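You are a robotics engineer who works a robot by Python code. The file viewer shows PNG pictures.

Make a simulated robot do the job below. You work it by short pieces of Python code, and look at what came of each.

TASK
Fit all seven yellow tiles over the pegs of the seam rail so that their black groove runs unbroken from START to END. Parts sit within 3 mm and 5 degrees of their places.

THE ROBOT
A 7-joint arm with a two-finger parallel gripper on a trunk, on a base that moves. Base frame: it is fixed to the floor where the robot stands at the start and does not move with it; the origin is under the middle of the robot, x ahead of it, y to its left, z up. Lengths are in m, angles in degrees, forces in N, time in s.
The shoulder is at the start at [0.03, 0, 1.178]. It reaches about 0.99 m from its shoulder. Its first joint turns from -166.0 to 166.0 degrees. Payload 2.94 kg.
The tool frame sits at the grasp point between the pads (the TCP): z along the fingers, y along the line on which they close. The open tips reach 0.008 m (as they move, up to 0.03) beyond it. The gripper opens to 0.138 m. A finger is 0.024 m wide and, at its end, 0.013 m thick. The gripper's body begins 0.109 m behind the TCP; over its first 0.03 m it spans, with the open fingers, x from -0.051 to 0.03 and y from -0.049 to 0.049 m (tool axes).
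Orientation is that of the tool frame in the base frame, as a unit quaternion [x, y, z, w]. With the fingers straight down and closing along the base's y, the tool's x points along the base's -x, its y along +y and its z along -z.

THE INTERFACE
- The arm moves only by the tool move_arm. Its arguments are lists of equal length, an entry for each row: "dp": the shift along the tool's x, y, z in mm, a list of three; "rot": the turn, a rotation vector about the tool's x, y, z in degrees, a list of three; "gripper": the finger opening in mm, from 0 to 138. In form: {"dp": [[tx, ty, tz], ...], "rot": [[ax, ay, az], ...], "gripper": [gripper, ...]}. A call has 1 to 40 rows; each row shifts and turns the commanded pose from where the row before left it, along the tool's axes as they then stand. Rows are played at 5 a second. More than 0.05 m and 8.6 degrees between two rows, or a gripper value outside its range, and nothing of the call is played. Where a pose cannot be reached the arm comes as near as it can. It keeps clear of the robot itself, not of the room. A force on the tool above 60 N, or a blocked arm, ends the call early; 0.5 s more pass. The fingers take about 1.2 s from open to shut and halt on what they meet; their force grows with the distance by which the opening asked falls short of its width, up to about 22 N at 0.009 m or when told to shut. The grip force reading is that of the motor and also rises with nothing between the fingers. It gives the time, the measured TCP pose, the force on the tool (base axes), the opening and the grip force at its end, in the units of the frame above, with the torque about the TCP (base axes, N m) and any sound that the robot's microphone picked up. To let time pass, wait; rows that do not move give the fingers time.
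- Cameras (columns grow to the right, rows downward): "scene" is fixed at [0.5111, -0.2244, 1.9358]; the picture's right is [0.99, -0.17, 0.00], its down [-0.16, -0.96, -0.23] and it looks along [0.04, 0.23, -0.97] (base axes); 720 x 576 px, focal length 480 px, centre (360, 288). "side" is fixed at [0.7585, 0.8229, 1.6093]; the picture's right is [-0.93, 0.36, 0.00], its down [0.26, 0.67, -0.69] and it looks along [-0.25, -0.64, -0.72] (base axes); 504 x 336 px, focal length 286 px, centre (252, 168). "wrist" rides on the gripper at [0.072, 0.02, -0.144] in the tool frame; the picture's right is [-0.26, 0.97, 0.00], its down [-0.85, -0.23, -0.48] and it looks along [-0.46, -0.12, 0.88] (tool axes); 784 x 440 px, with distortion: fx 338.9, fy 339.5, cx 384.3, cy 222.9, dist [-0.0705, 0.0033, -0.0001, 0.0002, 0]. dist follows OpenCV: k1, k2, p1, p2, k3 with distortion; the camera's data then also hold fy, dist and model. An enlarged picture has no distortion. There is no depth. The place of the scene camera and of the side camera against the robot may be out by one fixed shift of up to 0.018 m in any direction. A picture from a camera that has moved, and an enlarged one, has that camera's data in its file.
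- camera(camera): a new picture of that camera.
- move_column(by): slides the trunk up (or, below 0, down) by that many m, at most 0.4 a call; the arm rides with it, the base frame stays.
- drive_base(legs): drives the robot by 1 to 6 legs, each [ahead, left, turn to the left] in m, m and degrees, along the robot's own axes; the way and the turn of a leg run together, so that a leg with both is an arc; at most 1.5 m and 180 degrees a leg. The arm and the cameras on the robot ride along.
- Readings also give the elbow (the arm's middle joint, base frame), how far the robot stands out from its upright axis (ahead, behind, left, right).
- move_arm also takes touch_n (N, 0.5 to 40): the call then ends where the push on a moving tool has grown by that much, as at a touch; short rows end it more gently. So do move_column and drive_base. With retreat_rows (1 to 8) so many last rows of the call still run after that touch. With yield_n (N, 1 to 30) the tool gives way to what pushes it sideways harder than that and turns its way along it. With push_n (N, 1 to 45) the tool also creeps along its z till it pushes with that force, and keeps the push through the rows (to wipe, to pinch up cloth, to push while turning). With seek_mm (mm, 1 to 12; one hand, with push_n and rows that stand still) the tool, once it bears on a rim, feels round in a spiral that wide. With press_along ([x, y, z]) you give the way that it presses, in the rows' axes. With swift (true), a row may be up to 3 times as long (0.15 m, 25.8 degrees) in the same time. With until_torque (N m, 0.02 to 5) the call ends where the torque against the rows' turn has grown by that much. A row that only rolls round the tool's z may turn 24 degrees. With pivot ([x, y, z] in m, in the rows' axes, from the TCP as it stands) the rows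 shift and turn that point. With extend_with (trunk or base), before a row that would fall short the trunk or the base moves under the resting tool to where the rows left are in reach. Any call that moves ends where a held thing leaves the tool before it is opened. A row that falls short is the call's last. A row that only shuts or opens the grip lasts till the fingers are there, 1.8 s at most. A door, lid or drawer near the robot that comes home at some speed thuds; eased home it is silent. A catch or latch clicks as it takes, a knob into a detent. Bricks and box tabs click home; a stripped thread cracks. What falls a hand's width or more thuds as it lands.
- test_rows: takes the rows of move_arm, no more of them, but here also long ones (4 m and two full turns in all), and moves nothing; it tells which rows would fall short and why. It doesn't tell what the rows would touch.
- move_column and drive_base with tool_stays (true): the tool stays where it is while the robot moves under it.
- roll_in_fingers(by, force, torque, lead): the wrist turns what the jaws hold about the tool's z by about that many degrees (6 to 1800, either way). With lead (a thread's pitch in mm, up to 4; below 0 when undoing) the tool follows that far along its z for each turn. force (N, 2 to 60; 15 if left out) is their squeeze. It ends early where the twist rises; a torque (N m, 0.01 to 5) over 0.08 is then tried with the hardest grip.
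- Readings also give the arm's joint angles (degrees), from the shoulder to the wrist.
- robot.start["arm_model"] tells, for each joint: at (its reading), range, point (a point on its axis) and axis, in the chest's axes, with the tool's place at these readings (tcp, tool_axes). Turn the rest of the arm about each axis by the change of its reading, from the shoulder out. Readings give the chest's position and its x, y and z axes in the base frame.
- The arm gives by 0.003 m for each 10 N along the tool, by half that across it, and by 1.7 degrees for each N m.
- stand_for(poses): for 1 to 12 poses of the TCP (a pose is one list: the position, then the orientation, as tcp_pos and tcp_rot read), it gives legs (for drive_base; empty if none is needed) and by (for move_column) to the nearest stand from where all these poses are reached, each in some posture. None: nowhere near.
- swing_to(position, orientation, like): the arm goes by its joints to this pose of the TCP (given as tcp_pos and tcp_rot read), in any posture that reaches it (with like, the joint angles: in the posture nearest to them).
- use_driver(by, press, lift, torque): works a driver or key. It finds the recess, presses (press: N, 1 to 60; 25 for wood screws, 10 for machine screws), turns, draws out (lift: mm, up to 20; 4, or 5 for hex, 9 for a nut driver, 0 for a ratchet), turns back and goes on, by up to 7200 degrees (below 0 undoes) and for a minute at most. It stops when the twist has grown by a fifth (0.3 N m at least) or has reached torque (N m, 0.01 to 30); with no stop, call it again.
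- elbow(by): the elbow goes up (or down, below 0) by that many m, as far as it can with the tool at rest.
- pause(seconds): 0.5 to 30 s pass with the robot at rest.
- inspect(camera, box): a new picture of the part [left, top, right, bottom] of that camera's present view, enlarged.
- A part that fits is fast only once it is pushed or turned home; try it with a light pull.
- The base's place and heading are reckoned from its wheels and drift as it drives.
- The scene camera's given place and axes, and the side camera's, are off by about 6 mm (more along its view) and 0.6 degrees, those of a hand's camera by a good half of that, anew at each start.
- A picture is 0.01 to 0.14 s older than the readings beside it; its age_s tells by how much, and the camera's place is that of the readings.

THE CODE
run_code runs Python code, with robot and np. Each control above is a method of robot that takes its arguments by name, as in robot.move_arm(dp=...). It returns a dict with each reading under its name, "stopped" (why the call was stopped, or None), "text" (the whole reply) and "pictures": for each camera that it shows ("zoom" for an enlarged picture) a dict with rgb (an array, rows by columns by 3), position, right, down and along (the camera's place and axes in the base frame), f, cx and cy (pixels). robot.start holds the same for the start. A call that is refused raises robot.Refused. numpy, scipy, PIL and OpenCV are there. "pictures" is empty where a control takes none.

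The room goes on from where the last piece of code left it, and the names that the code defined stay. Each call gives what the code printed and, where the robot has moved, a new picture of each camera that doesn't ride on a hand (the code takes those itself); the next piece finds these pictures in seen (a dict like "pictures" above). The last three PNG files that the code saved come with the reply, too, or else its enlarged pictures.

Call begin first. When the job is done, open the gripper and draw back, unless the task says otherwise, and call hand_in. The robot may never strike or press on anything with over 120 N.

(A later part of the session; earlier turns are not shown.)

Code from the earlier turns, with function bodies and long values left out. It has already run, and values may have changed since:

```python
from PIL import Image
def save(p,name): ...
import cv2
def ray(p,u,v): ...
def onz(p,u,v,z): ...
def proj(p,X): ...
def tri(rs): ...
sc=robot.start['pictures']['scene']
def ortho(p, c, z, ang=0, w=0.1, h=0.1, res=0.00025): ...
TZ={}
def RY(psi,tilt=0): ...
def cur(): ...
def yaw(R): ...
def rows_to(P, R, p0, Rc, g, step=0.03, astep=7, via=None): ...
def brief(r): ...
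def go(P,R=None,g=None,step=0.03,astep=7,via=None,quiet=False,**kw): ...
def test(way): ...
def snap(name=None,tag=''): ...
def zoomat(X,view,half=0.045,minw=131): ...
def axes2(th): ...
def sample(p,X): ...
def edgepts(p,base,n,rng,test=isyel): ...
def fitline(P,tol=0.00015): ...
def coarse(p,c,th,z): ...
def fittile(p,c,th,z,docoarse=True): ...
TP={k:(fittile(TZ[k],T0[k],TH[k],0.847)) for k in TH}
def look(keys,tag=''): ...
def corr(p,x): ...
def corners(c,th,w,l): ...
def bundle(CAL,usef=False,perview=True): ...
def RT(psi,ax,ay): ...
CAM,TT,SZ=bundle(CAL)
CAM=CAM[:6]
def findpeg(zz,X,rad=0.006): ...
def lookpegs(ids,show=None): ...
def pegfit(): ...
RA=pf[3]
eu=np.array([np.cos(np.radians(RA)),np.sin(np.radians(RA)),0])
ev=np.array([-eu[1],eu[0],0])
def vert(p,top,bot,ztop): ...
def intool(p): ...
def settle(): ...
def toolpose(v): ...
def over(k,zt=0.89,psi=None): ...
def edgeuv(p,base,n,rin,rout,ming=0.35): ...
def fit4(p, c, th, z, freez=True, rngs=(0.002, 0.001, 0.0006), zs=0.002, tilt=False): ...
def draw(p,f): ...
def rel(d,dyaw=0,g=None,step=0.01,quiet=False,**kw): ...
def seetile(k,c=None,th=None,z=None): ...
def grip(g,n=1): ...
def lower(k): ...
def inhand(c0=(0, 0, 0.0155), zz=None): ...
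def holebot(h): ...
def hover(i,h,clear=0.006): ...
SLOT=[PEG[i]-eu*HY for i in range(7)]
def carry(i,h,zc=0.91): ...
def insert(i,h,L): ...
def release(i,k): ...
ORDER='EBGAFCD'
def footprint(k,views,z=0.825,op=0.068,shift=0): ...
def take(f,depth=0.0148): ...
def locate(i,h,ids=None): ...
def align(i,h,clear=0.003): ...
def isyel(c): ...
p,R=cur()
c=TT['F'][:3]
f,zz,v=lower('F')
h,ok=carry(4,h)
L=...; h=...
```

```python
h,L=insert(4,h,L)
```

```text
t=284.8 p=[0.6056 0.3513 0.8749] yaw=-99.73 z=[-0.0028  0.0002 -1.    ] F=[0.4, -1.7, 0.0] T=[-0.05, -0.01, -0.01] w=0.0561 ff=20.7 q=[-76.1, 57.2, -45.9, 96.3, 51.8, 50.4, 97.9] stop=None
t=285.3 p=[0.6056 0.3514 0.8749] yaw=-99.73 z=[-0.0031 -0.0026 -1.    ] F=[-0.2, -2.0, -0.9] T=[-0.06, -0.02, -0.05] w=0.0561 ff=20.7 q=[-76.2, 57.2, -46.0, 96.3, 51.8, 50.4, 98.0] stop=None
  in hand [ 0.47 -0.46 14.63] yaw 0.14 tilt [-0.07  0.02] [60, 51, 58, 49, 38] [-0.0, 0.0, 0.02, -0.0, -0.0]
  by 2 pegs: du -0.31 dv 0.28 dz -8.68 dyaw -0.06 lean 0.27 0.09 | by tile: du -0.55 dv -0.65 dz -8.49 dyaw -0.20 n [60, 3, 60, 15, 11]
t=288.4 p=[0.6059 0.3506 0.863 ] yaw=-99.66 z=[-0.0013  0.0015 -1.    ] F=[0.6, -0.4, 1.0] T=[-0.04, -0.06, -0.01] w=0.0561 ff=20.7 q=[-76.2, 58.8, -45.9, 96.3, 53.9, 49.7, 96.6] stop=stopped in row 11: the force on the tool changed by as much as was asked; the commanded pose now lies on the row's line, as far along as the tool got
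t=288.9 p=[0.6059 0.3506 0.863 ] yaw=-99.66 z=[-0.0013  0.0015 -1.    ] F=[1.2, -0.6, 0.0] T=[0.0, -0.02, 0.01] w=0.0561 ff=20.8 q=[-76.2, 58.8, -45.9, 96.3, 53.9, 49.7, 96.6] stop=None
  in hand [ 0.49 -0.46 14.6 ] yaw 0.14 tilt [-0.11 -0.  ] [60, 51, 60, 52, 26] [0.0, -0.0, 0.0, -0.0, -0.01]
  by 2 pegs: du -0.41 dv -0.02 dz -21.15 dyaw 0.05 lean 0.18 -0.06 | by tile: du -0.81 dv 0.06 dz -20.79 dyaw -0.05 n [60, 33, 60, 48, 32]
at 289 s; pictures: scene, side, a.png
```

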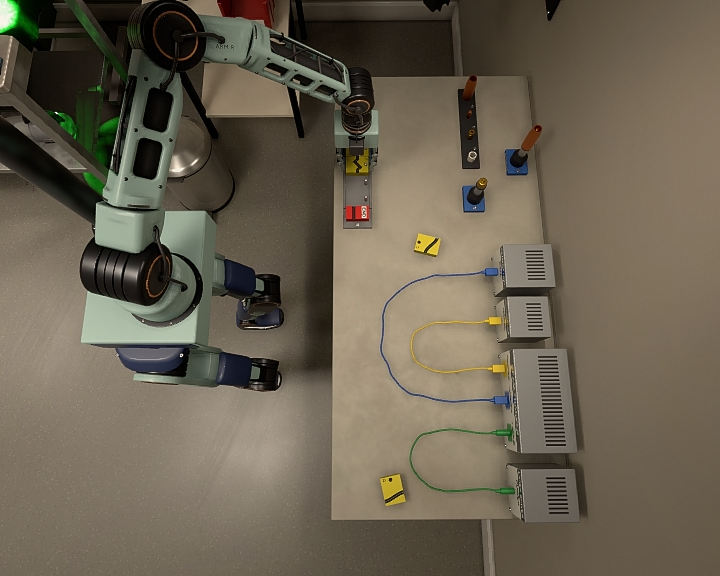

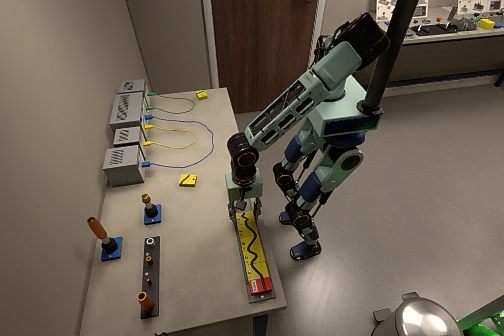

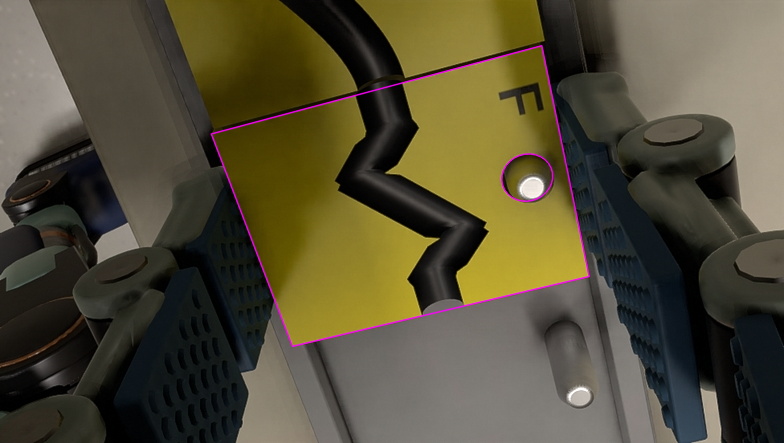

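```python
rel(eu*0.0005,quiet=True)
release(4,'F')
f,zz,v=over('C'); f,zz,v=lower('C')
assert abs(f['tool'][0])<0.002 and abs(f['tool'][1])<0.002 and f['tool'][2]<0.018
h=take(f,0.0148)
h,ok=carry(5,h)
if ok: h,L=align(5,h)
```

```text
t=289.8 p=[0.6058 0.3506 0.8625] yaw=-99.66 z=[-0.0013  0.0015 -1.    ] F=[-0.7, -0.4, 0.2] T=[-0.02, -0.06, -0.01] w=0.0663 ff=0.1 q=[-76.1, 58.8, -45.8, 96.3, 53.9, 49.7, 96.6] stop=None
t=290.0 p=[0.606  0.3506 0.8625] yaw=-99.66 z=[-0.0013  0.0015 -1.    ] F=[0.1, -0.4, -0.1] T=[0.04, 0.0, 0.03] w=0.0663 ff=0.1 q=[-76.1, 58.8, -45.9, 96.3, 53.9, 49.7, 96.6] stop=None
  tile F [0.6065 0.3513 0.8478] -9.47 [60, 51, 60, 51, 30] [-0.0, -0.01, 0.01, -0.01, 0.02] | in tool [ 0.02 -0.37 55.58] dyaw 0.12
  tile A [0.6143 0.3946 0.848 ] -9.45 [60, 56, 60, 51, 36] [-0.02, 0.02, -0.03, 0.06, 0.03] | in tool [43.99  0.11 55.43] dyaw 0.14
t=300.6 p=[0.7401 0.1177 0.8907] yaw=66.17 z=[ 0.0006  0.0028 -1.    ] F=[0.4, 0.0, 0.2] T=[-0.02, -0.01, 0.0] w=0.0681 ff=0.0 q=[-25.2, 50.5, -13.6, 85.7, 14.8, 45.5, -69.7] stop=None
  tile C [0.7391 0.1188 0.8399] 155.92 [60, 51, 60, 51, 40] [0.0, -0.01, 0.01, -0.01, 0.02] | in tool [-1.21 -0.35 50.67] dyaw -0.2
  tile C [0.7391 0.1188 0.8399] 155.92 [60, 51, 60, 51, 40] [-0.0, -0.02, 0.01, -0.01, 0.02] | in tool [-1.21 -0.35 50.67] dyaw -0.2
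  tile C [0.7398 0.1183 0.8399] 155.97 [60, 51, 60, 51, 40] [0.0, -0.01, 0.02, -0.02, 0.01] | in tool [ 0.17 -1.28 28.15] dyaw 0.31
t=303.8 p=[0.7399 0.119  0.8532] yaw=66.08 z=[ 0.  0. -1.] F=[0.0, -0.8, 0.1] T=[0.02, -0.01, -0.01] w=0.0681 ff=0.0 q=[-24.4, 54.3, -12.5, 84.9, 15.2, 42.3, -69.9] stop=None
  tile C [0.7388 0.1169 0.8397] 155.93 [60, 51, 60, 51, 40] [0.01, -0.03, 0.03, -0.03, 0.01] | in tool [-0.09 -0.02 15.36] dyaw -0.18
t=304.8 p=[0.7413 0.119  0.8527] yaw=66.08 z=[-0.0011  0.0017 -1.    ] F=[0.1, -0.1, -0.4] T=[0.01, 0.02, -0.01] w=0.0581 ff=0.1 q=[-24.4, 54.4, -12.4, 84.9, 15.2, 42.3, -69.9] stop=None
t=305.4 p=[0.7413 0.1189 0.8527] yaw=66.08 z=[-0.0011  0.0017 -1.    ] F=[-0.4, 0.3, 0.1] T=[0.0, 0.0, 0.0] w=0.0561 ff=20.0 q=[-24.4, 54.4, -12.4, 84.9, 15.2, 42.3, -69.9] stop=None
t=305.9 p=[0.7413 0.1189 0.8527] yaw=66.08 z=[-0.0011  0.0017 -1.    ] F=[-0.2, -0.7, -0.3] T=[-0.02, 0.01, 0.01] w=0.0561 ff=20.5 q=[-24.4, 54.4, -12.4, 84.9, 15.2, 42.3, -69.9] stop=None
  in hand [-0.03 -0.49 14.35] yaw -0.19 tilt [-0.07  0.34] [57, 51, 60, 51, 38] [-0.02, -0.0, 0.0, 0.0, 0.02]
t=309.6 p=[0.7407 0.1183 0.9086] yaw=66.08 z=[ 0.0017  0.0011 -1.    ] F=[0.3, 0.2, 0.2] T=[-0.02, -0.02, 0.0] w=0.0561 ff=20.0 q=[-25.5, 48.8, -14.2, 85.5, 14.6, 47.5, -69.6] stop=None
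  in hand [-0.04 -0.49 14.36] yaw -0.16 tilt [0.04 0.4 ] [60, 51, 59, 51, 34] [-0.0, -0.0, 0.0, 0.0, -0.02]
  in hand [-0.08 -0.47 14.4 ] yaw -0.16 tilt [-0.02  0.32] [60, 51, 59, 50, 39] [-0.01, -0.0, 0.0, -0.01, 0.04]
  in hand [-0.07 -0.47 14.4 ] yaw -0.16 tilt [-0.04  0.33] [60, 51, 34, 51, 39] [-0.02, 0.0, 0.01, -0.0, 0.01]
  in hand [-0.03 -0.48 14.34] yaw -0.13 tilt [0.01 0.18] [59, 51, 59, 51, 38] [-0.01, 0.01, -0.0, -0.0, -0.01]
t=322.1 p=[0.6001 0.3075 0.9092] yaw=-99.08 z=[ 0.0039 -0.0046 -1.    ] F=[-0.1, 0.1, -1.2] T=[0.0, -0.04, -0.01] w=0.0561 ff=20.1 q=[-77.6, 51.9, -50.6, 103.6, 51.3, 50.6, 92.0] stop=None
  by 0 pegs: du -0.87 dv 0.46 dz 26.09 dyaw 0.16 lean -0.31 0.08 | by tile: du 0.16 dv 0.60 dz 26.64 dyaw 0.38 n [54, 52, 60, 34, 33]
  in hand [-0.03 -0.48 14.32] yaw -0.14 tilt [0.02 0.25] [60, 51, 59, 51, 39] [-0.01, 0.0, 0.01, -0.0, -0.01]
  by 1 pegs: du -0.35 dv -0.03 dz 8.12 dyaw -0.25 lean -0.25 0.01 | by tile: du -0.11 dv 0.39 dz 9.28 dyaw -0.06 n [49, 51, 60, 48, 32]
  in hand [-0.03 -0.48 14.32] yaw -0.15 tilt [0.01 0.23] [60, 51, 59, 51, 40] [-0.01, 0.0, 0.0, 0.0, -0.0]
  by 1 pegs: du 0.66 dv 0.33 dz 3.77 dyaw -0.26 lean -0.21 -0.02 | by tile: du 0.89 dv 0.40 dz 4.31 dyaw -0.10 n [56, 51, 60, 48, 32]
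  in hand [-0.02 -0.47 14.33] yaw -0.14 tilt [0.01 0.24] [60, 51, 59, 51, 40] [-0.01, 0.0, 0.0, -0.0, 0.0]
  by 1 pegs: du -0.40 dv 1.55 dz 4.32 dyaw 0.14 lean -0.23 -0.04 | by tile: du -0.24 dv 0.58 dz 3.27 dyaw 0.42 n [50, 51, 60, 43, 31]
  in hand [-0.02 -0.47 14.33] yaw -0.14 tilt [0.   0.24] [60, 51, 59, 50, 40] [-0.01, 0.0, 0.0, -0.0, 0.0]
  by 1 pegs: du -0.34 dv -0.65 dz 1.34 dyaw 0.15 lean -0.26 -0.03 | by tile: du -0.20 dv -0.39 dz 2.26 dyaw 0.39 n [55, 51, 60, 35, 32]
t=327.1 p=[0.5969 0.3082 0.8857] yaw=-98.92 z=[ 0.0039 -0.0046 -1.    ] F=[0.7, -0.5, -0.1] T=[-0.01, 0.0, -0.01] w=0.0561 ff=19.7 q=[-76.1, 54.0, -48.1, 103.6, 53.3, 48.3, 90.7] stop=None
at 327 s; pictures: scene, side, a.png, b.png, c.png
```

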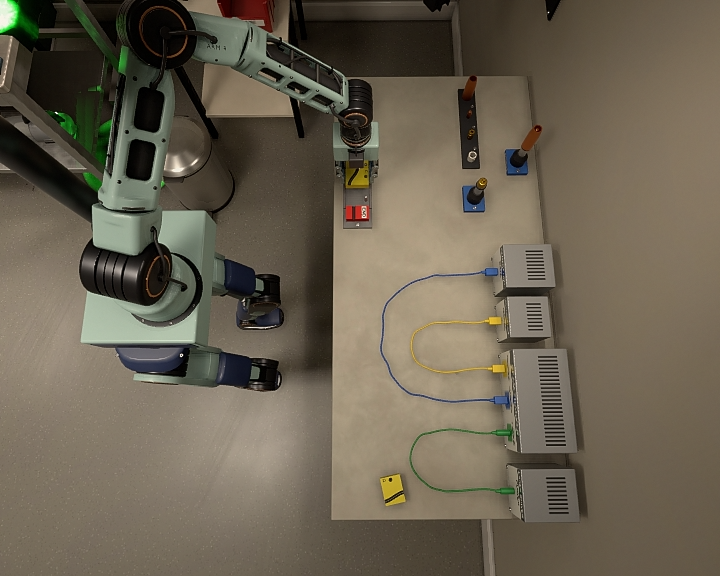

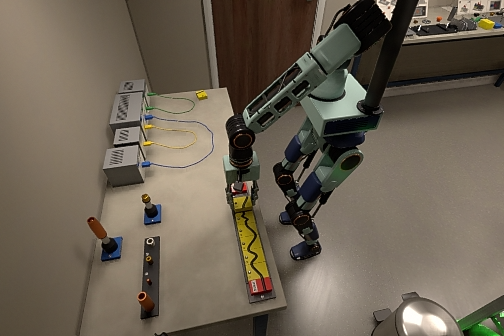

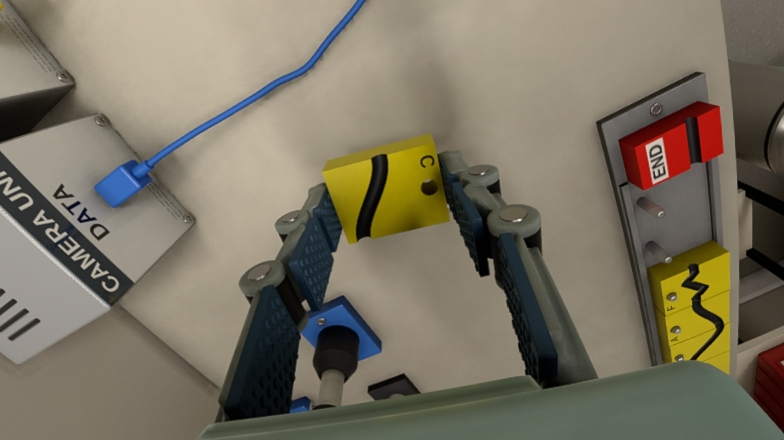

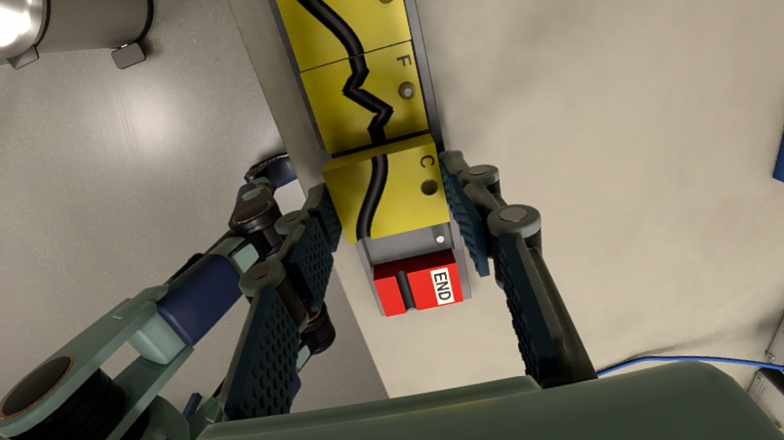

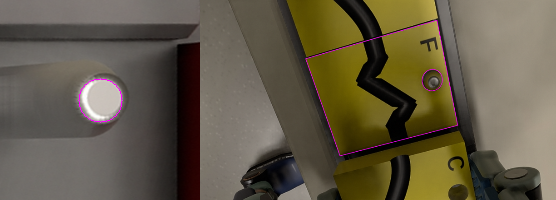

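```python
h,L=insert(5,h,L)
```

```text
t=329.0 p=[0.5992 0.3059 0.876 ] yaw=-99.41 z=[ 0.0069 -0.002  -1.    ] F=[1.0, 1.9, 0.8] T=[0.09, -0.05, 0.04] w=0.0561 ff=20.4 q=[-75.3, 54.7, -47.1, 103.7, 54.3, 47.2, 90.1] stop=None
t=329.5 p=[0.5992 0.3059 0.8758] yaw=-99.41 z=[ 0.0069 -0.002  -1.    ] F=[-0.2, 2.8, 1.6] T=[0.08, -0.04, 0.05] w=0.0561 ff=20.1 q=[-75.3, 54.8, -47.1, 103.7, 54.3, 47.2, 90.1] stop=None
  in hand [-0.04 -0.48 14.34] yaw -0.16 tilt [-0.05  0.19] [60, 51, 59, 51, 39] [-0.0, -0.0, 0.0, -0.0, 0.0]
  by 1 pegs: du -0.24 dv -0.73 dz -8.05 dyaw -0.23 lean -0.19 -0.14 | by tile: du -0.06 dv -0.89 dz -7.52 dyaw 0.01 n [58, 40, 60, 9, 32]
t=332.6 p=[0.5994 0.3061 0.8614] yaw=-99.49 z=[ 0.0039 -0.0046 -1.    ] F=[0.5, 1.8, -0.1] T=[0.03, 0.03, -0.02] w=0.0561 ff=20.4 q=[-74.5, 56.1, -45.8, 103.2, 55.2, 46.1, 89.8] stop=stopped in row 11: the force on the tool changed by as much as was asked; the commanded pose now lies on the row's line, as far along as the tool got
t=333.1 p=[0.5994 0.3061 0.8615] yaw=-99.49 z=[ 0.0039 -0.0046 -1.    ] F=[0.2, 1.0, 0.9] T=[0.01, 0.02, 0.02] w=0.0561 ff=20.0 q=[-74.5, 56.1, -45.8, 103.2, 55.2, 46.1, 89.8] stop=None
  in hand [-0.02 -0.47 14.31] yaw -0.15 tilt [-0.08  0.17] [59, 51, 59, 52, 35] [-0.0, -0.0, 0.0, -0.0, 0.03]
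  by 1 pegs: du -0.18 dv -0.74 dz -21.15 dyaw -0.23 lean -0.10 0.03 | by tile: du 0.01 dv -0.84 dz -20.72 dyaw -0.09 n [60, 52, 60, 51, 33]
at 333 s; pictures: scene, side, a.png
```

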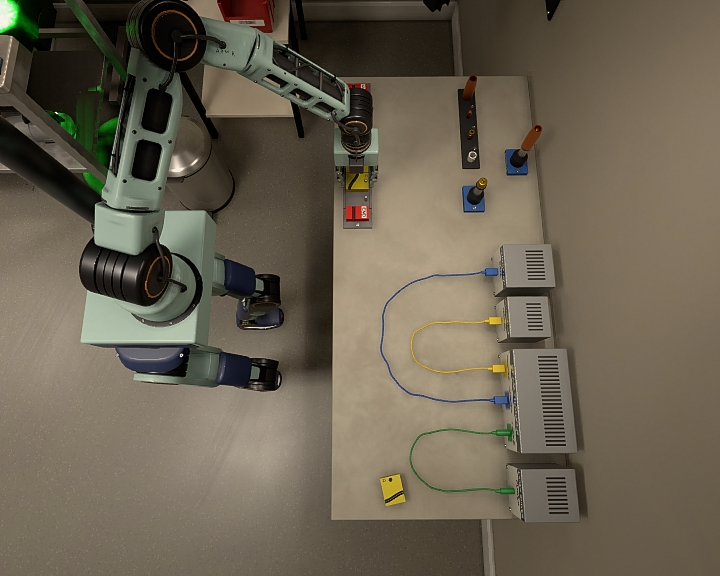

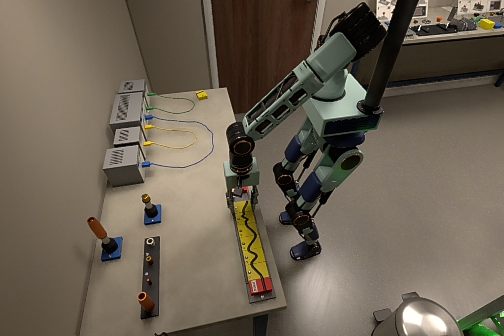

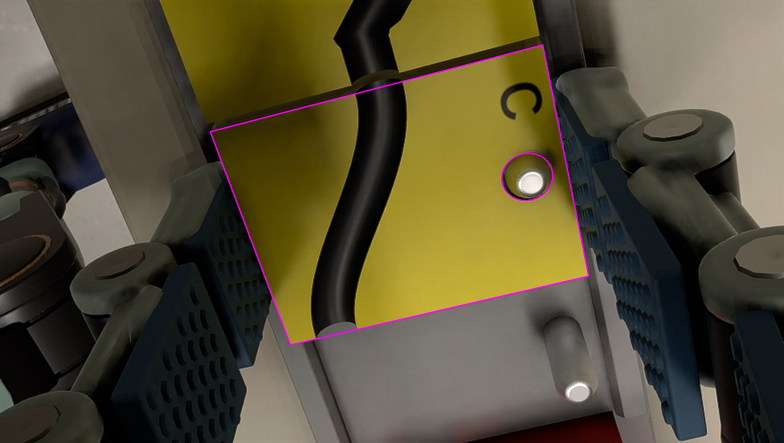

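```python
for it in range(3):
    rel(ev*0.0009,quiet=True); print(brief(settle())); L=locate(5,h,[6])
    if L['e']@ev>-0.00025: break
f,zz,v=release(5,'C')
zq=corr(zoomat(SLOT[6]*[1,1,0]+[0,0,0.848],v,half=0.06),CAM)
Image.fromarray(ortho(zq,SLOT[6],0.848,RA-90,0.14,0.08,0.0001)).save('b.png')
```

```text
t=333.8 p=[0.5994 0.3061 0.8615] yaw=-99.49 z=[ 0.0039 -0.0046 -1.    ] F=[0.0, 1.5, -0.4] T=[0.05, 0.0, 0.01] w=0.0561 ff=20.0 q=[-74.5, 56.1, -45.8, 103.2, 55.2, 46.1, 89.8] stop=None
  by 1 pegs: du -0.18 dv -0.77 dz -21.14 dyaw -0.24 lean -0.11 0.03 | by tile: du 0.01 dv -0.84 dz -20.72 dyaw -0.09 n [60, 52, 60, 51, 33]
t=334.7 p=[0.5982 0.3073 0.862 ] yaw=-99.49 z=[ 0.0039 -0.0046 -1.    ] F=[1.9, -1.1, -0.1] T=[-0.01, -0.03, 0.0] w=0.0561 ff=19.7 q=[-74.7, 56.1, -45.9, 103.2, 55.1, 46.0, 90.0] stop=None
  by 1 pegs: du -0.19 dv -0.75 dz -21.68 dyaw -0.29 lean -0.23 0.09 | by tile: du -0.03 dv -0.33 dz -20.59 dyaw -0.14 n [60, 59, 60, 47, 33]
t=335.5 p=[0.5983 0.3076 0.862 ] yaw=-99.57 z=[ 0.0026 -0.0031 -1.    ] F=[0.0, -2.6, 0.5] T=[-0.06, 0.01, -0.02] w=0.0561 ff=20.6 q=[-74.7, 56.2, -45.9, 103.0, 55.1, 46.2, 90.2] stop=None
  by 1 pegs: du -0.18 dv -0.44 dz -21.72 dyaw -0.32 lean -0.15 0.14 | by tile: du 0.01 dv -0.03 dz -20.64 dyaw -0.16 n [60, 54, 60, 31, 33]
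t=336.1 p=[0.599  0.3085 0.8615] yaw=-99.57 z=[ 0.0026 -0.0031 -1.    ] F=[-1.0, 0.7, 0.4] T=[0.01, 0.01, 0.0] w=0.0664 ff=0.2 q=[-74.7, 56.4, -45.8, 102.8, 55.1, 46.2, 90.3] stop=None
t=336.4 p=[0.5991 0.3081 0.8614] yaw=-99.57 z=[ 0.0026 -0.0031 -1.    ] F=[-0.7, -0.2, -1.0] T=[0.0, -0.01, -0.01] w=0.0664 ff=0.0 q=[-74.7, 56.3, -45.8, 102.9, 55.1, 46.2, 90.3] stop=None
  tile C [0.5988 0.307  0.8472] -9.82 [60, 51, 60, 51, 29] [-0.0, -0.0, 0.0, -0.0, 0.01] | in tool [-1.5  -0.29 55.72] dyaw -0.16
  tile F [0.606  0.3504 0.8472] -9.64 [59, 56, 60, 0, 34] [-0.01, 0.0, -0.01, 0.55, 0.03] | in tool [42.41 -0.49 55.44] dyaw 0.02
at 339 s; pictures: scene, side, a.png, b.png
```

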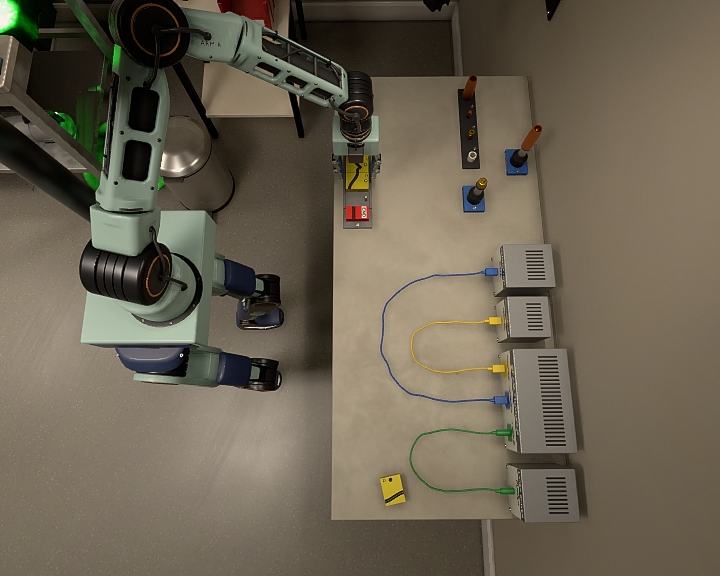

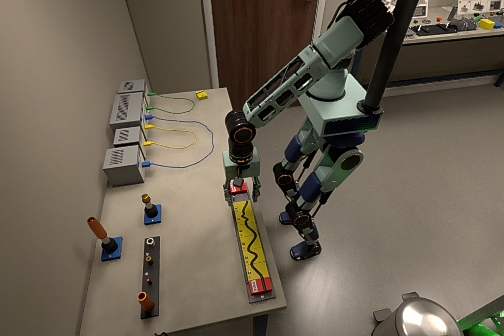

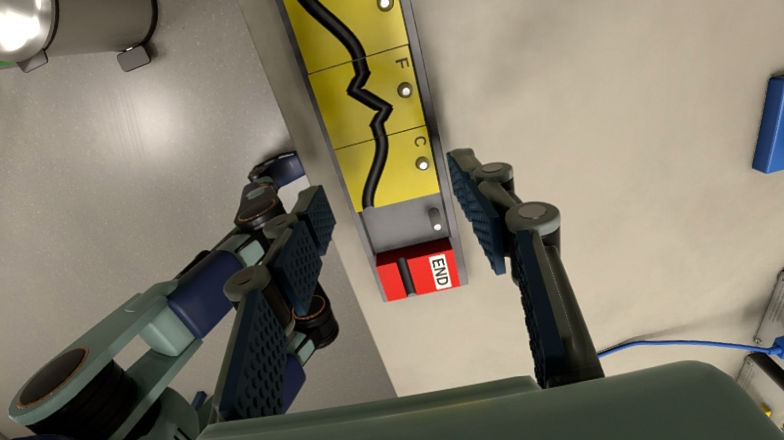

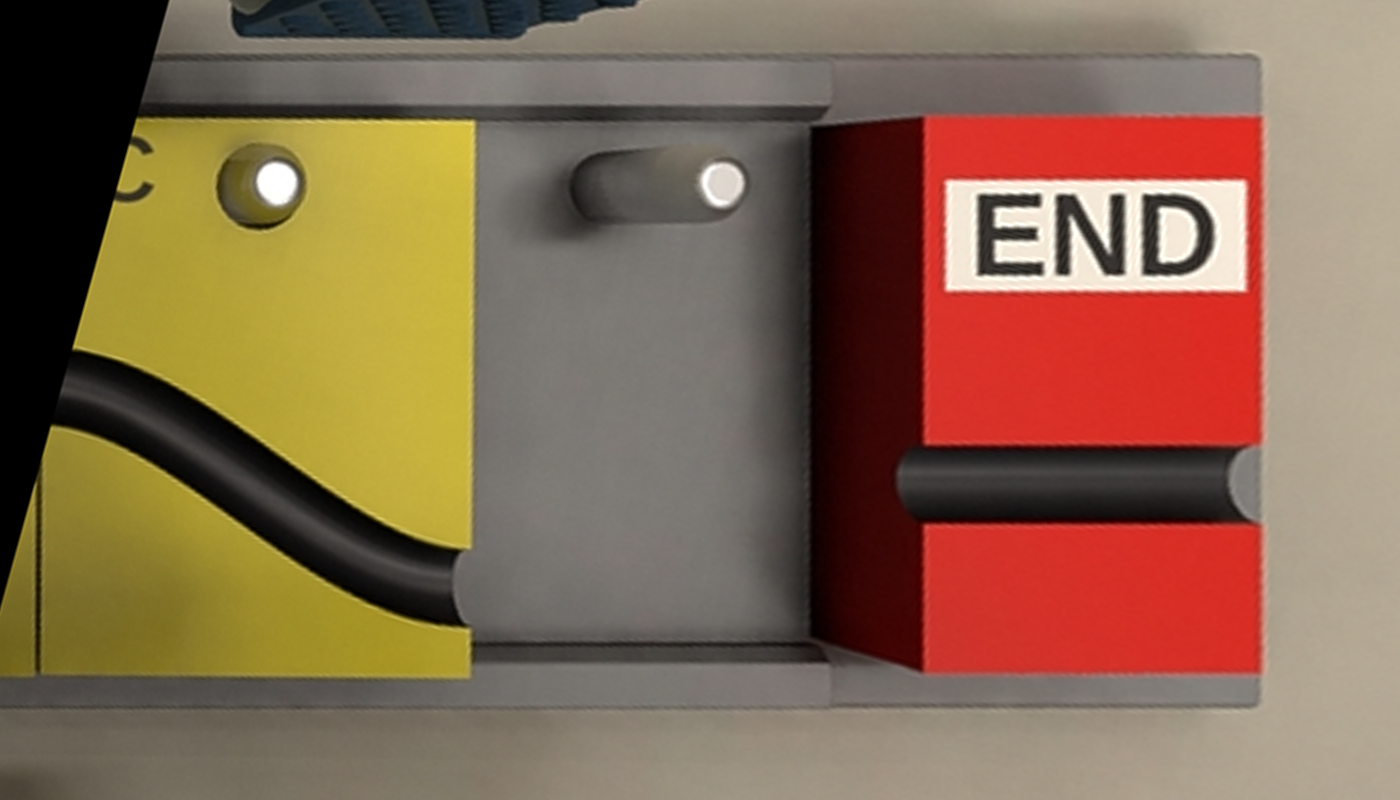

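```python
f,zz,v=over('D'); f,zz,v=lower('D')
assert abs(f['tool'][0])<0.002 and abs(f['tool'][1])<0.002 and f['tool'][2]<0.018
h=take(f,0.0148)
h,ok=carry(6,h)
if ok: h,L=align(6,h)
```

```text
t=347.0 p=[ 0.5557 -0.4152  0.888 ] yaw=2.52 z=[ 0.0021 -0.004  -1.    ] F=[-0.1, -1.2, 0.0] T=[-0.01, 0.0, -0.01] w=0.0679 ff=0.0 q=[25.0, 58.1, -27.9, 76.0, 29.9, 52.9, -71.7] stop=None
  tile D [ 0.5557 -0.4145  0.839 ] 92.74 [60, 51, 60, 51, 40] [-0.02, 0.0, 0.0, 0.01, 0.0] | in tool [-1.09  1.59 48.46] dyaw 0.15
  tile D [ 0.5557 -0.4145  0.839 ] 92.74 [60, 51, 60, 51, 40] [-0.02, 0.0, 0.0, 0.01, 0.0] | in tool [-1.09  1.59 48.46] dyaw 0.15
  tile D [ 0.5542 -0.4149  0.8393] 92.69 [60, 51, 60, 51, 40] [-0.01, 0.0, 0.0, 0.0, 0.01] | in tool [ 0.24 -0.67 28.71] dyaw 0.11
t=350.2 p=[ 0.5566 -0.4141  0.8557] yaw=3.09 z=[ 0.0021 -0.0039 -1.    ] F=[0.3, 0.2, 0.0] T=[-0.02, 0.02, 0.02] w=0.0679 ff=0.1 q=[25.7, 61.1, -26.3, 75.7, 30.4, 49.9, -72.3] stop=None
  tile D [ 0.5551 -0.4152  0.84  ] 92.58 [60, 51, 60, 51, 40] [0.0, -0.02, 0.02, -0.02, 0.01] | in tool [-0.03 -0.36 15.6 ] dyaw -0.38
t=351.3 p=[ 0.5559 -0.4141  0.8542] yaw=3.09 z=[ 0.0021 -0.0039 -1.    ] F=[0.2, -0.9, -0.2] T=[-0.02, 0.02, 0.01] w=0.058 ff=0.1 q=[25.7, 61.2, -26.2, 75.6, 30.5, 49.9, -72.3] stop=None
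t=351.9 p=[ 0.5558 -0.4141  0.8543] yaw=3.09 z=[ 0.0021 -0.0039 -1.    ] F=[0.0, -0.6, 0.7] T=[-0.04, 0.05, 0.02] w=0.0559 ff=20.2 q=[25.8, 61.2, -26.2, 75.6, 30.5, 49.9, -72.3] stop=None
t=352.4 p=[ 0.5558 -0.4141  0.8543] yaw=3.09 z=[ 0.0021 -0.0039 -1.    ] F=[-0.2, -0.1, 0.4] T=[0.05, -0.03, 0.01] w=0.0559 ff=20.1 q=[25.8, 61.2, -26.2, 75.6, 30.5, 49.9, -72.3] stop=None
  in hand [-0.04 -0.48 14.47] yaw -0.25 tilt [0.1 0.3] [60, 51, 60, 51, 40] [-0.01, -0.0, 0.0, -0.0, 0.01]
t=356.0 p=[ 0.5562 -0.4123  0.9088] yaw=3.09 z=[ 0.0021 -0.0039 -1.    ] F=[0.0, 0.4, -0.5] T=[0.01, -0.02, 0.01] w=0.0559 ff=19.8 q=[24.9, 55.8, -27.5, 76.5, 28.1, 54.2, -71.0] stop=None
  in hand [-0.04 -0.48 14.47] yaw -0.2 tilt [0.16 0.33] [59, 51, 59, 51, 39] [-0.01, -0.01, 0.01, -0.01, 0.02]
  in hand [-0.03 -0.48 14.57] yaw -0.22 tilt [0.18 0.38] [60, 51, 32, 51, 39] [-0.03, 0.0, -0.0, 0.0, 0.02]
  in hand [-0.02 -0.49 14.56] yaw -0.27 tilt [0.02 0.42] [60, 50, 42, 51, 39] [-0.01, 0.0, -0.02, -0.0, 0.02]
  in hand [-0.04 -0.47 14.51] yaw -0.24 tilt [0.09 0.43] [60, 51, 59, 44, 39] [-0.01, -0.0, 0.01, -0.0, 0.03]
  in hand [-0.02 -0.49 14.54] yaw -0.22 tilt [0.13 0.28] [60, 51, 59, 51, 40] [-0.01, 0.02, 0.01, -0.0, -0.0]
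t=371.4 p=[0.5929 0.2644 0.909 ] yaw=-99.24 z=[-0.0028  0.0002 -1.    ] F=[0.1, 0.2, -0.3] T=[0.0, 0.01, -0.01] w=0.0559 ff=20.3 q=[-74.7, 49.1, -50.4, 109.1, 51.6, 48.2, 85.8] stop=None
  by 0 pegs: du 0.82 dv 1.35 dz 25.42 dyaw 0.02 lean 0.13 -0.26 | by tile: du 0.57 dv 0.55 dz 25.79 dyaw 0.36 n [55, 51, 60, 23, 29]
  in hand [-0.02 -0.48 14.54] yaw -0.23 tilt [0.09 0.26] [60, 49, 59, 51, 39] [-0.0, 0.01, 0.01, 0.0, 0.0]
  by 0 pegs: du -0.86 dv -1.01 dz 10.14 dyaw -0.01 lean 0.13 -0.13 | by tile: du 0.43 dv -0.21 dz 10.33 dyaw 0.35 n [57, 51, 60, 28, 26]
  in hand [-0.02 -0.49 14.52] yaw -0.23 tilt [0.11 0.22] [60, 51, 59, 51, 39] [-0.01, 0.0, 0.01, -0.0, -0.0]
  by 0 pegs: du -0.47 dv 0.17 dz 2.62 dyaw -0.56 lean 0.00 -0.21 | by tile: du -0.65 dv -0.36 dz 3.46 dyaw -0.11 n [56, 51, 60, 26, 29]
  in hand [-0.02 -0.48 14.53] yaw -0.22 tilt [0.12 0.21] [60, 43, 59, 50, 39] [-0.01, -0.0, 0.0, -0.0, 0.0]
  by 0 pegs: du 0.22 dv -0.46 dz 3.82 dyaw 0.08 lean 0.08 -0.11 | by tile: du 0.49 dv -0.18 dz 3.39 dyaw 0.38 n [58, 51, 60, 25, 28]
t=375.2 p=[0.5925 0.2632 0.8867] yaw=-99.17 z=[-0.0041  0.0017 -1.    ] F=[0.2, -0.2, 0.6] T=[0.01, -0.04, 0.04] w=0.0559 ff=20.1 q=[-73.0, 51.1, -47.9, 109.1, 53.7, 45.9, 84.4] stop=None
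at 375 s; pictures: scene, side, a.png, b.png, c.png
```

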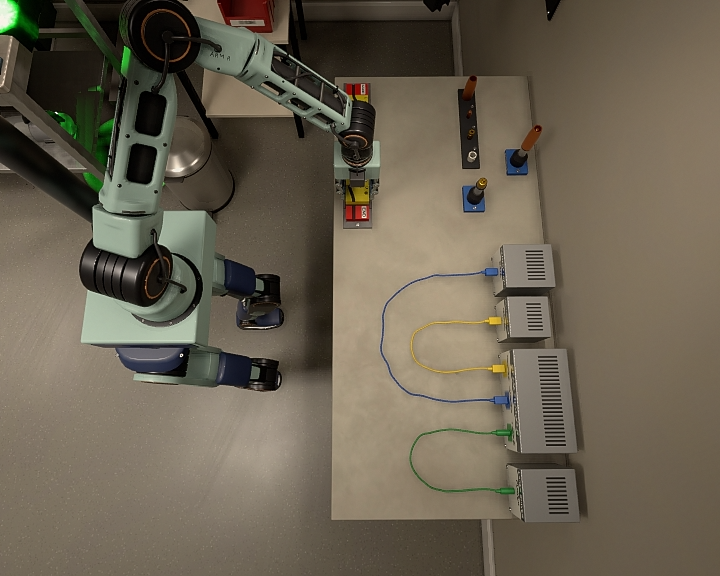

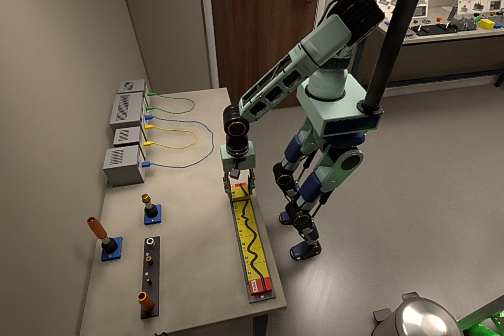

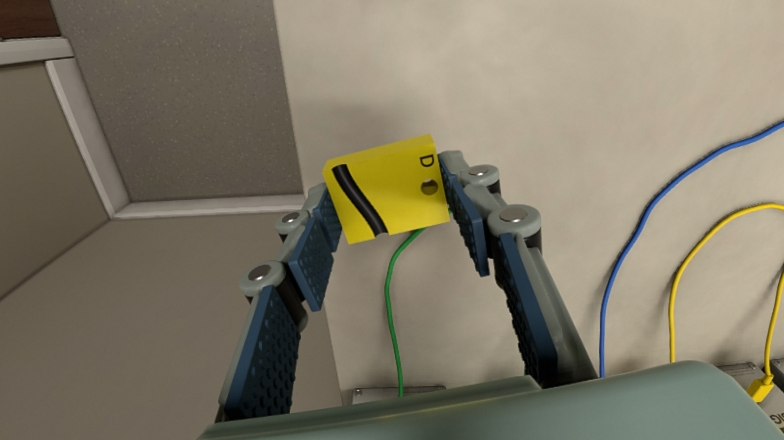

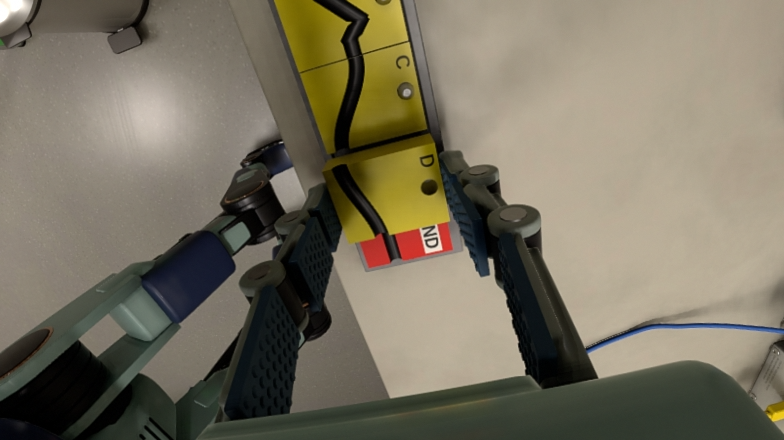

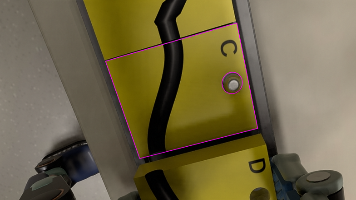

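```python
h,L=insert(6,h,L)
```

```text
t=377.4 p=[0.5914 0.2641 0.8728] yaw=-99.17 z=[-0.0028  0.0002 -1.    ] F=[0.4, -0.6, -0.5] T=[-0.01, 0.03, -0.02] w=0.0559 ff=20.0 q=[-72.0, 52.3, -46.4, 108.9, 54.9, 44.6, 83.5] stop=None
t=377.9 p=[0.5913 0.2641 0.8729] yaw=-99.17 z=[-0.0028  0.0002 -1.    ] F=[0.0, -0.2, -1.6] T=[0.0, -0.01, 0.02] w=0.0559 ff=20.4 q=[-72.1, 52.3, -46.4, 108.9, 54.9, 44.6, 83.5] stop=None
  in hand [-0.03 -0.48 14.54] yaw -0.23 tilt [0.1  0.16] [60, 51, 59, 51, 38] [-0.01, -0.01, 0.0, 0.0, -0.01]
  by 0 pegs: du -0.42 dv 0.49 dz -10.30 dyaw 0.04 lean 0.14 -0.14 | by tile: du 0.19 dv -0.16 dz -10.12 dyaw 0.39 n [60, 54, 60, 23, 27]
t=380.2 p=[0.5927 0.2648 0.8626] yaw=-99.17 z=[-0.0015 -0.0013 -1.    ] F=[-0.2, -1.1, 5.4] T=[-0.1, 0.0, -0.07] w=0.0559 ff=19.8 q=[-71.3, 53.5, -45.2, 108.6, 55.9, 43.5, 83.1] stop=None
t=380.7 p=[0.5927 0.2648 0.8626] yaw=-99.17 z=[-0.0015 -0.0013 -1.    ] F=[-1.3, -1.6, 5.8] T=[-0.1, -0.02, -0.04] w=0.0559 ff=20.0 q=[-71.3, 53.5, -45.2, 108.6, 55.9, 43.5, 83.1] stop=None
  in hand [-0.01 -0.49 14.51] yaw -0.23 tilt [0.09 0.06] [60, 52, 59, 50, 30] [0.0, 0.0, -0.0, -0.0, 0.01]
  by 0 pegs: du 0.18 dv -0.58 dz -21.65 dyaw -0.08 lean -0.04 0.05 | by tile: du 0.66 dv -0.04 dz -20.83 dyaw 0.32 n [60, 55, 60, 24, 27]
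at 381 s; pictures: scene, side, a.png
```

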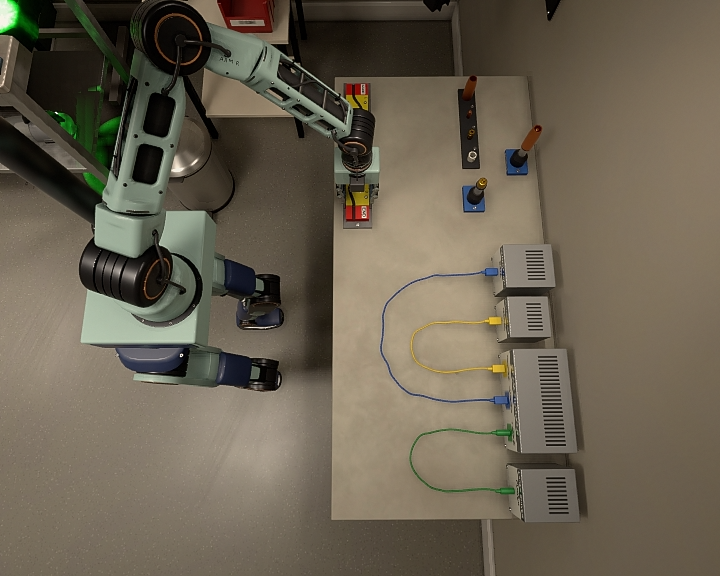

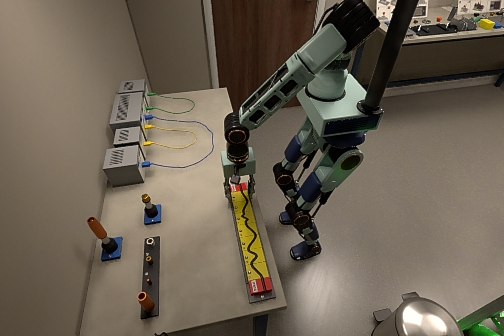

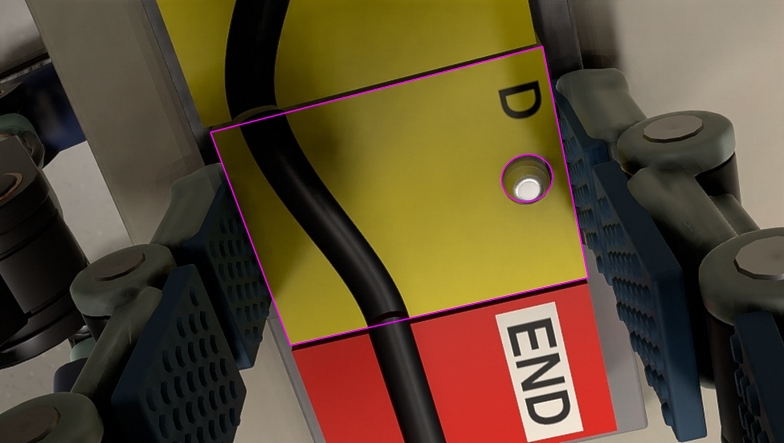

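```python
rel([0,0,0.0008],quiet=True)
release(6,'D')
c=SLOT[3]-ev*0.04
go([c[0],c[1],1.0],RY(RA-90),g=100); settle()
v=snap(); FIN=[]
for i,k in enumerate(ORDER):
    zz=corr(zoomat(SLOT[i]*[1,1,0]+[0,0,0.848],v,half=0.035),CAM); f=fit4(zz,SLOT[i],RA,0.848,rngs=(0.002,0.0012,0.0008,0.0005),zs=0.002)
    d=f['c']-SLOT[i]; print(k,f"du {d@eu*1000:.2f} dv {d@ev*1000:.2f} top {f['c'][2]:.4f} yaw {f['th']-RA:.2f}",f['n'])
zz=corr(dict(robot.inspect(camera='wrist',box=[250,0,520,360])['pictures']['zoom']),CAM)
Image.fromarray(ortho(zz,SLOT[3],0.848,RA-90,0.42,0.09,0.0003)).save('a.png')
```

```text
t=382.0 p=[0.5927 0.2648 0.8627] yaw=-99.08 z=[-0.0028  0.0002 -1.    ] F=[-0.2, 0.5, -0.1] T=[-0.01, 0.02, 0.02] w=0.0663 ff=0.1 q=[-71.3, 53.4, -45.2, 108.6, 55.8, 43.6, 83.0] stop=None
t=382.3 p=[0.5927 0.2647 0.8627] yaw=-99.24 z=[-0.0015 -0.0013 -1.    ] F=[0.4, 0.3, -0.6] T=[0.01, -0.02, -0.05] w=0.0663 ff=0.0 q=[-71.2, 53.4, -45.2, 108.7, 55.8, 43.6, 82.9] stop=None
  tile D [0.5924 0.2642 0.8475] -9.47 [60, 52, 60, 51, 31] [-0.0, 0.0, -0.0, 0.01, 0.03] | in tool [ 0.08  0.14 55.07] dyaw -0.27
  tile C [0.599  0.3078 0.8476] -9.82 [60, 55, 60, 4, 29] [-0.03, 0.0, -0.01, 0.52, 0.03] | in tool [44.2  -0.35 54.92] dyaw -0.62
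t=386.4 p=[0.6071 0.3541 0.9998] yaw=-99.24 z=[-0.003  -0.0026 -1.    ] F=[0.2, -0.4, -0.3] T=[-0.02, 0.07, -0.02] w=0.1003 ff=0.0 q=[-81.8, 47.4, -56.0, 93.8, 43.1, 63.1, 103.3] stop=None
Traceback (most recent call last):
  File "code50", line 8, in <module>
    zz=corr(zoomat(SLOT[i]*[1,1,0]+[0,0,0.848],v,half=0.035),CAM); f=fit4(zz,SLOT[i],RA,0.848,rngs=(0.002,0.0012,0.0008,0.0005),zs=0.002)
            ~~~~~~^^^^^^^^^^^^^^^^^^^^^^^^^^^^^^^^^^^^^^^^^^
  File "code8", line 16, in zoomat
    z=dict(robot.inspect(camera='wrist',box=box)['pictures']['zoom']); z['tcp'],z['R']=view['tcp'],view['R']; z['box']=box
           ~~~~~~~~~~~~~^^^^^^^^^^^^^^^^^^^^^^^^
Refused: -29 is not a number from 0 to 440
at 387 s; pictures: scene, side, a.png
```

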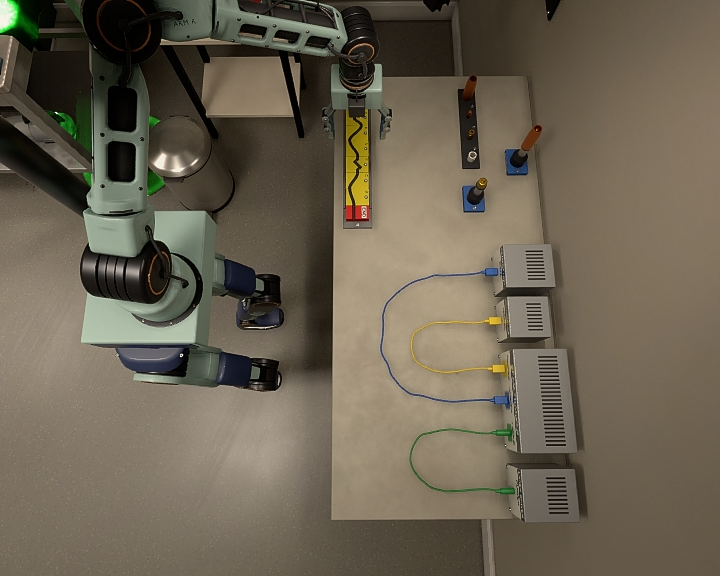

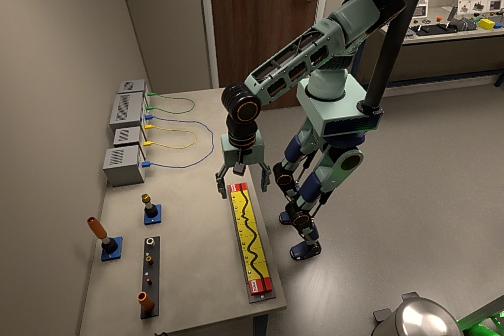

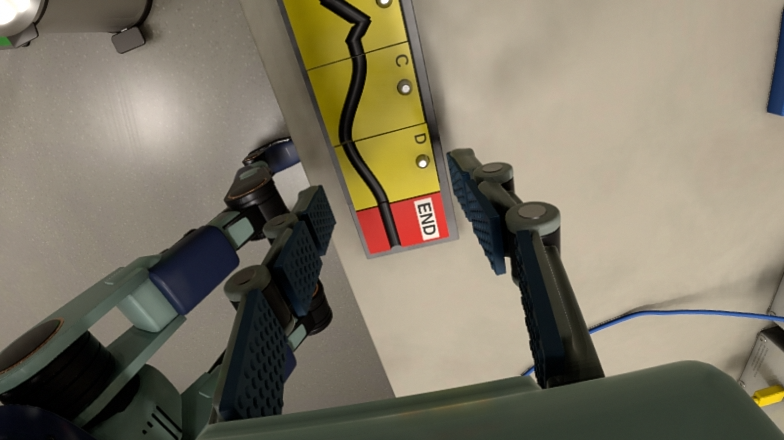

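```python
c=SLOT[1]+ev*0.01
go([c[0],c[1],0.99],RY(RA-90),g=138); settle()
v=snap()
for i,k in enumerate(ORDER):
    zz=corr(zoomat(SLOT[i]*[1,1,0]+[0,0,0.848],v,half=0.035),CAM); f=fit4(zz,SLOT[i],RA,0.848,rngs=(0.002,0.0012,0.0008,0.0005),zs=0.002)
    d=f['c']-SLOT[i]; print(k,f"du {d@eu*1000:.2f} dv {d@ev*1000:.2f} top {f['c'][2]:.4f} yaw {f['th']-RA:.2f}",f['n'])
zz=corr(dict(robot.inspect(camera='wrist',box=[270,0,520,380])['pictures']['zoom']),CAM)
Image.fromarray(ortho(zz,SLOT[3],0.848,RA-90,0.42,0.09,0.0003)).save('a.png')
go([0.58,0.2,1.08],RY(-60)); go([0.45,-0.2,1.13],RY(-9.4)); print(brief(settle()))
save(robot.inspect(camera='scene',box=[300,70,420,240])['pictures']['zoom'],'b.png')
now=robot.camera(camera='scene')['pictures']['scene']['rgb']
Image.fromarray(cv2.resize(np.hstack([sc['rgb'][60:540,320:600],now[60:540,320:600]]),None,fx=2,fy=2,interpolation=cv2.INTER_CUBIC)).save('c.png')
```

```text
t=388.3 p=[0.6304 0.4912 0.9883] yaw=-99.17 z=[-0.003  -0.0026 -1.    ] F=[0.4, -0.1, 0.6] T=[0.01, 0.0, -0.04] w=0.138 ff=0.1 q=[-78.3, 61.3, -52.1, 64.3, 45.9, 74.3, 120.3] stop=None
E du -0.43 dv 2.05 top 0.8479 yaw -0.28 [36, 56, 60, 51, 19]
B du -0.89 dv 1.76 top 0.8481 yaw 0.09 [60, 52, 60, 51, 24]
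G du -0.71 dv 1.62 top 0.8482 yaw 0.00 [60, 51, 60, 51, 29]
A du -0.02 dv 1.29 top 0.8480 yaw -0.07 [60, 51, 60, 51, 30]
F du -0.59 dv 1.30 top 0.8483 yaw -0.14 [60, 52, 60, 52, 27]
C du -0.57 dv 1.17 top 0.8482 yaw -0.33 [60, 51, 60, 51, 27]
D du 0.13 dv 1.05 top 0.8484 yaw -0.06 [60, 52, 60, 51, 27]
t=391.4 p=[0.5784 0.1974 1.0809] yaw=-60.26 z=[ 0.0027  0.0007 -1.    ] F=[-0.5, -0.3, 0.6] T=[-0.03, 0.02, -0.02] w=0.138 ff=0.1 q=[-78.4, 23.0, -59.6, 110.7, 23.2, 59.2, 59.4] stop=None
t=394.8 p=[ 0.4512 -0.1981  1.1313] yaw=-9.18 z=[-0.0022 -0.0018 -1.    ] F=[0.1, 0.6, 0.5] T=[-0.01, 0.01, 0.01] w=0.138 ff=0.0 q=[-69.3, -21.1, -88.8, 116.1, -23.2, 66.3, -9.9] stop=None
t=395.3 p=[ 0.451  -0.1981  1.1313] yaw=-9.29 z=[-0.0043 -0.0037 -1.    ] F=[0.5, 0.1, 0.3] T=[0.0, 0.01, 0.0] w=0.138 ff=0.0 q=[-69.2, -20.9, -88.7, 116.2, -23.2, 66.2, -9.7] stop=None
at 395 s; pictures: scene, side, a.png, b.png, c.png
```

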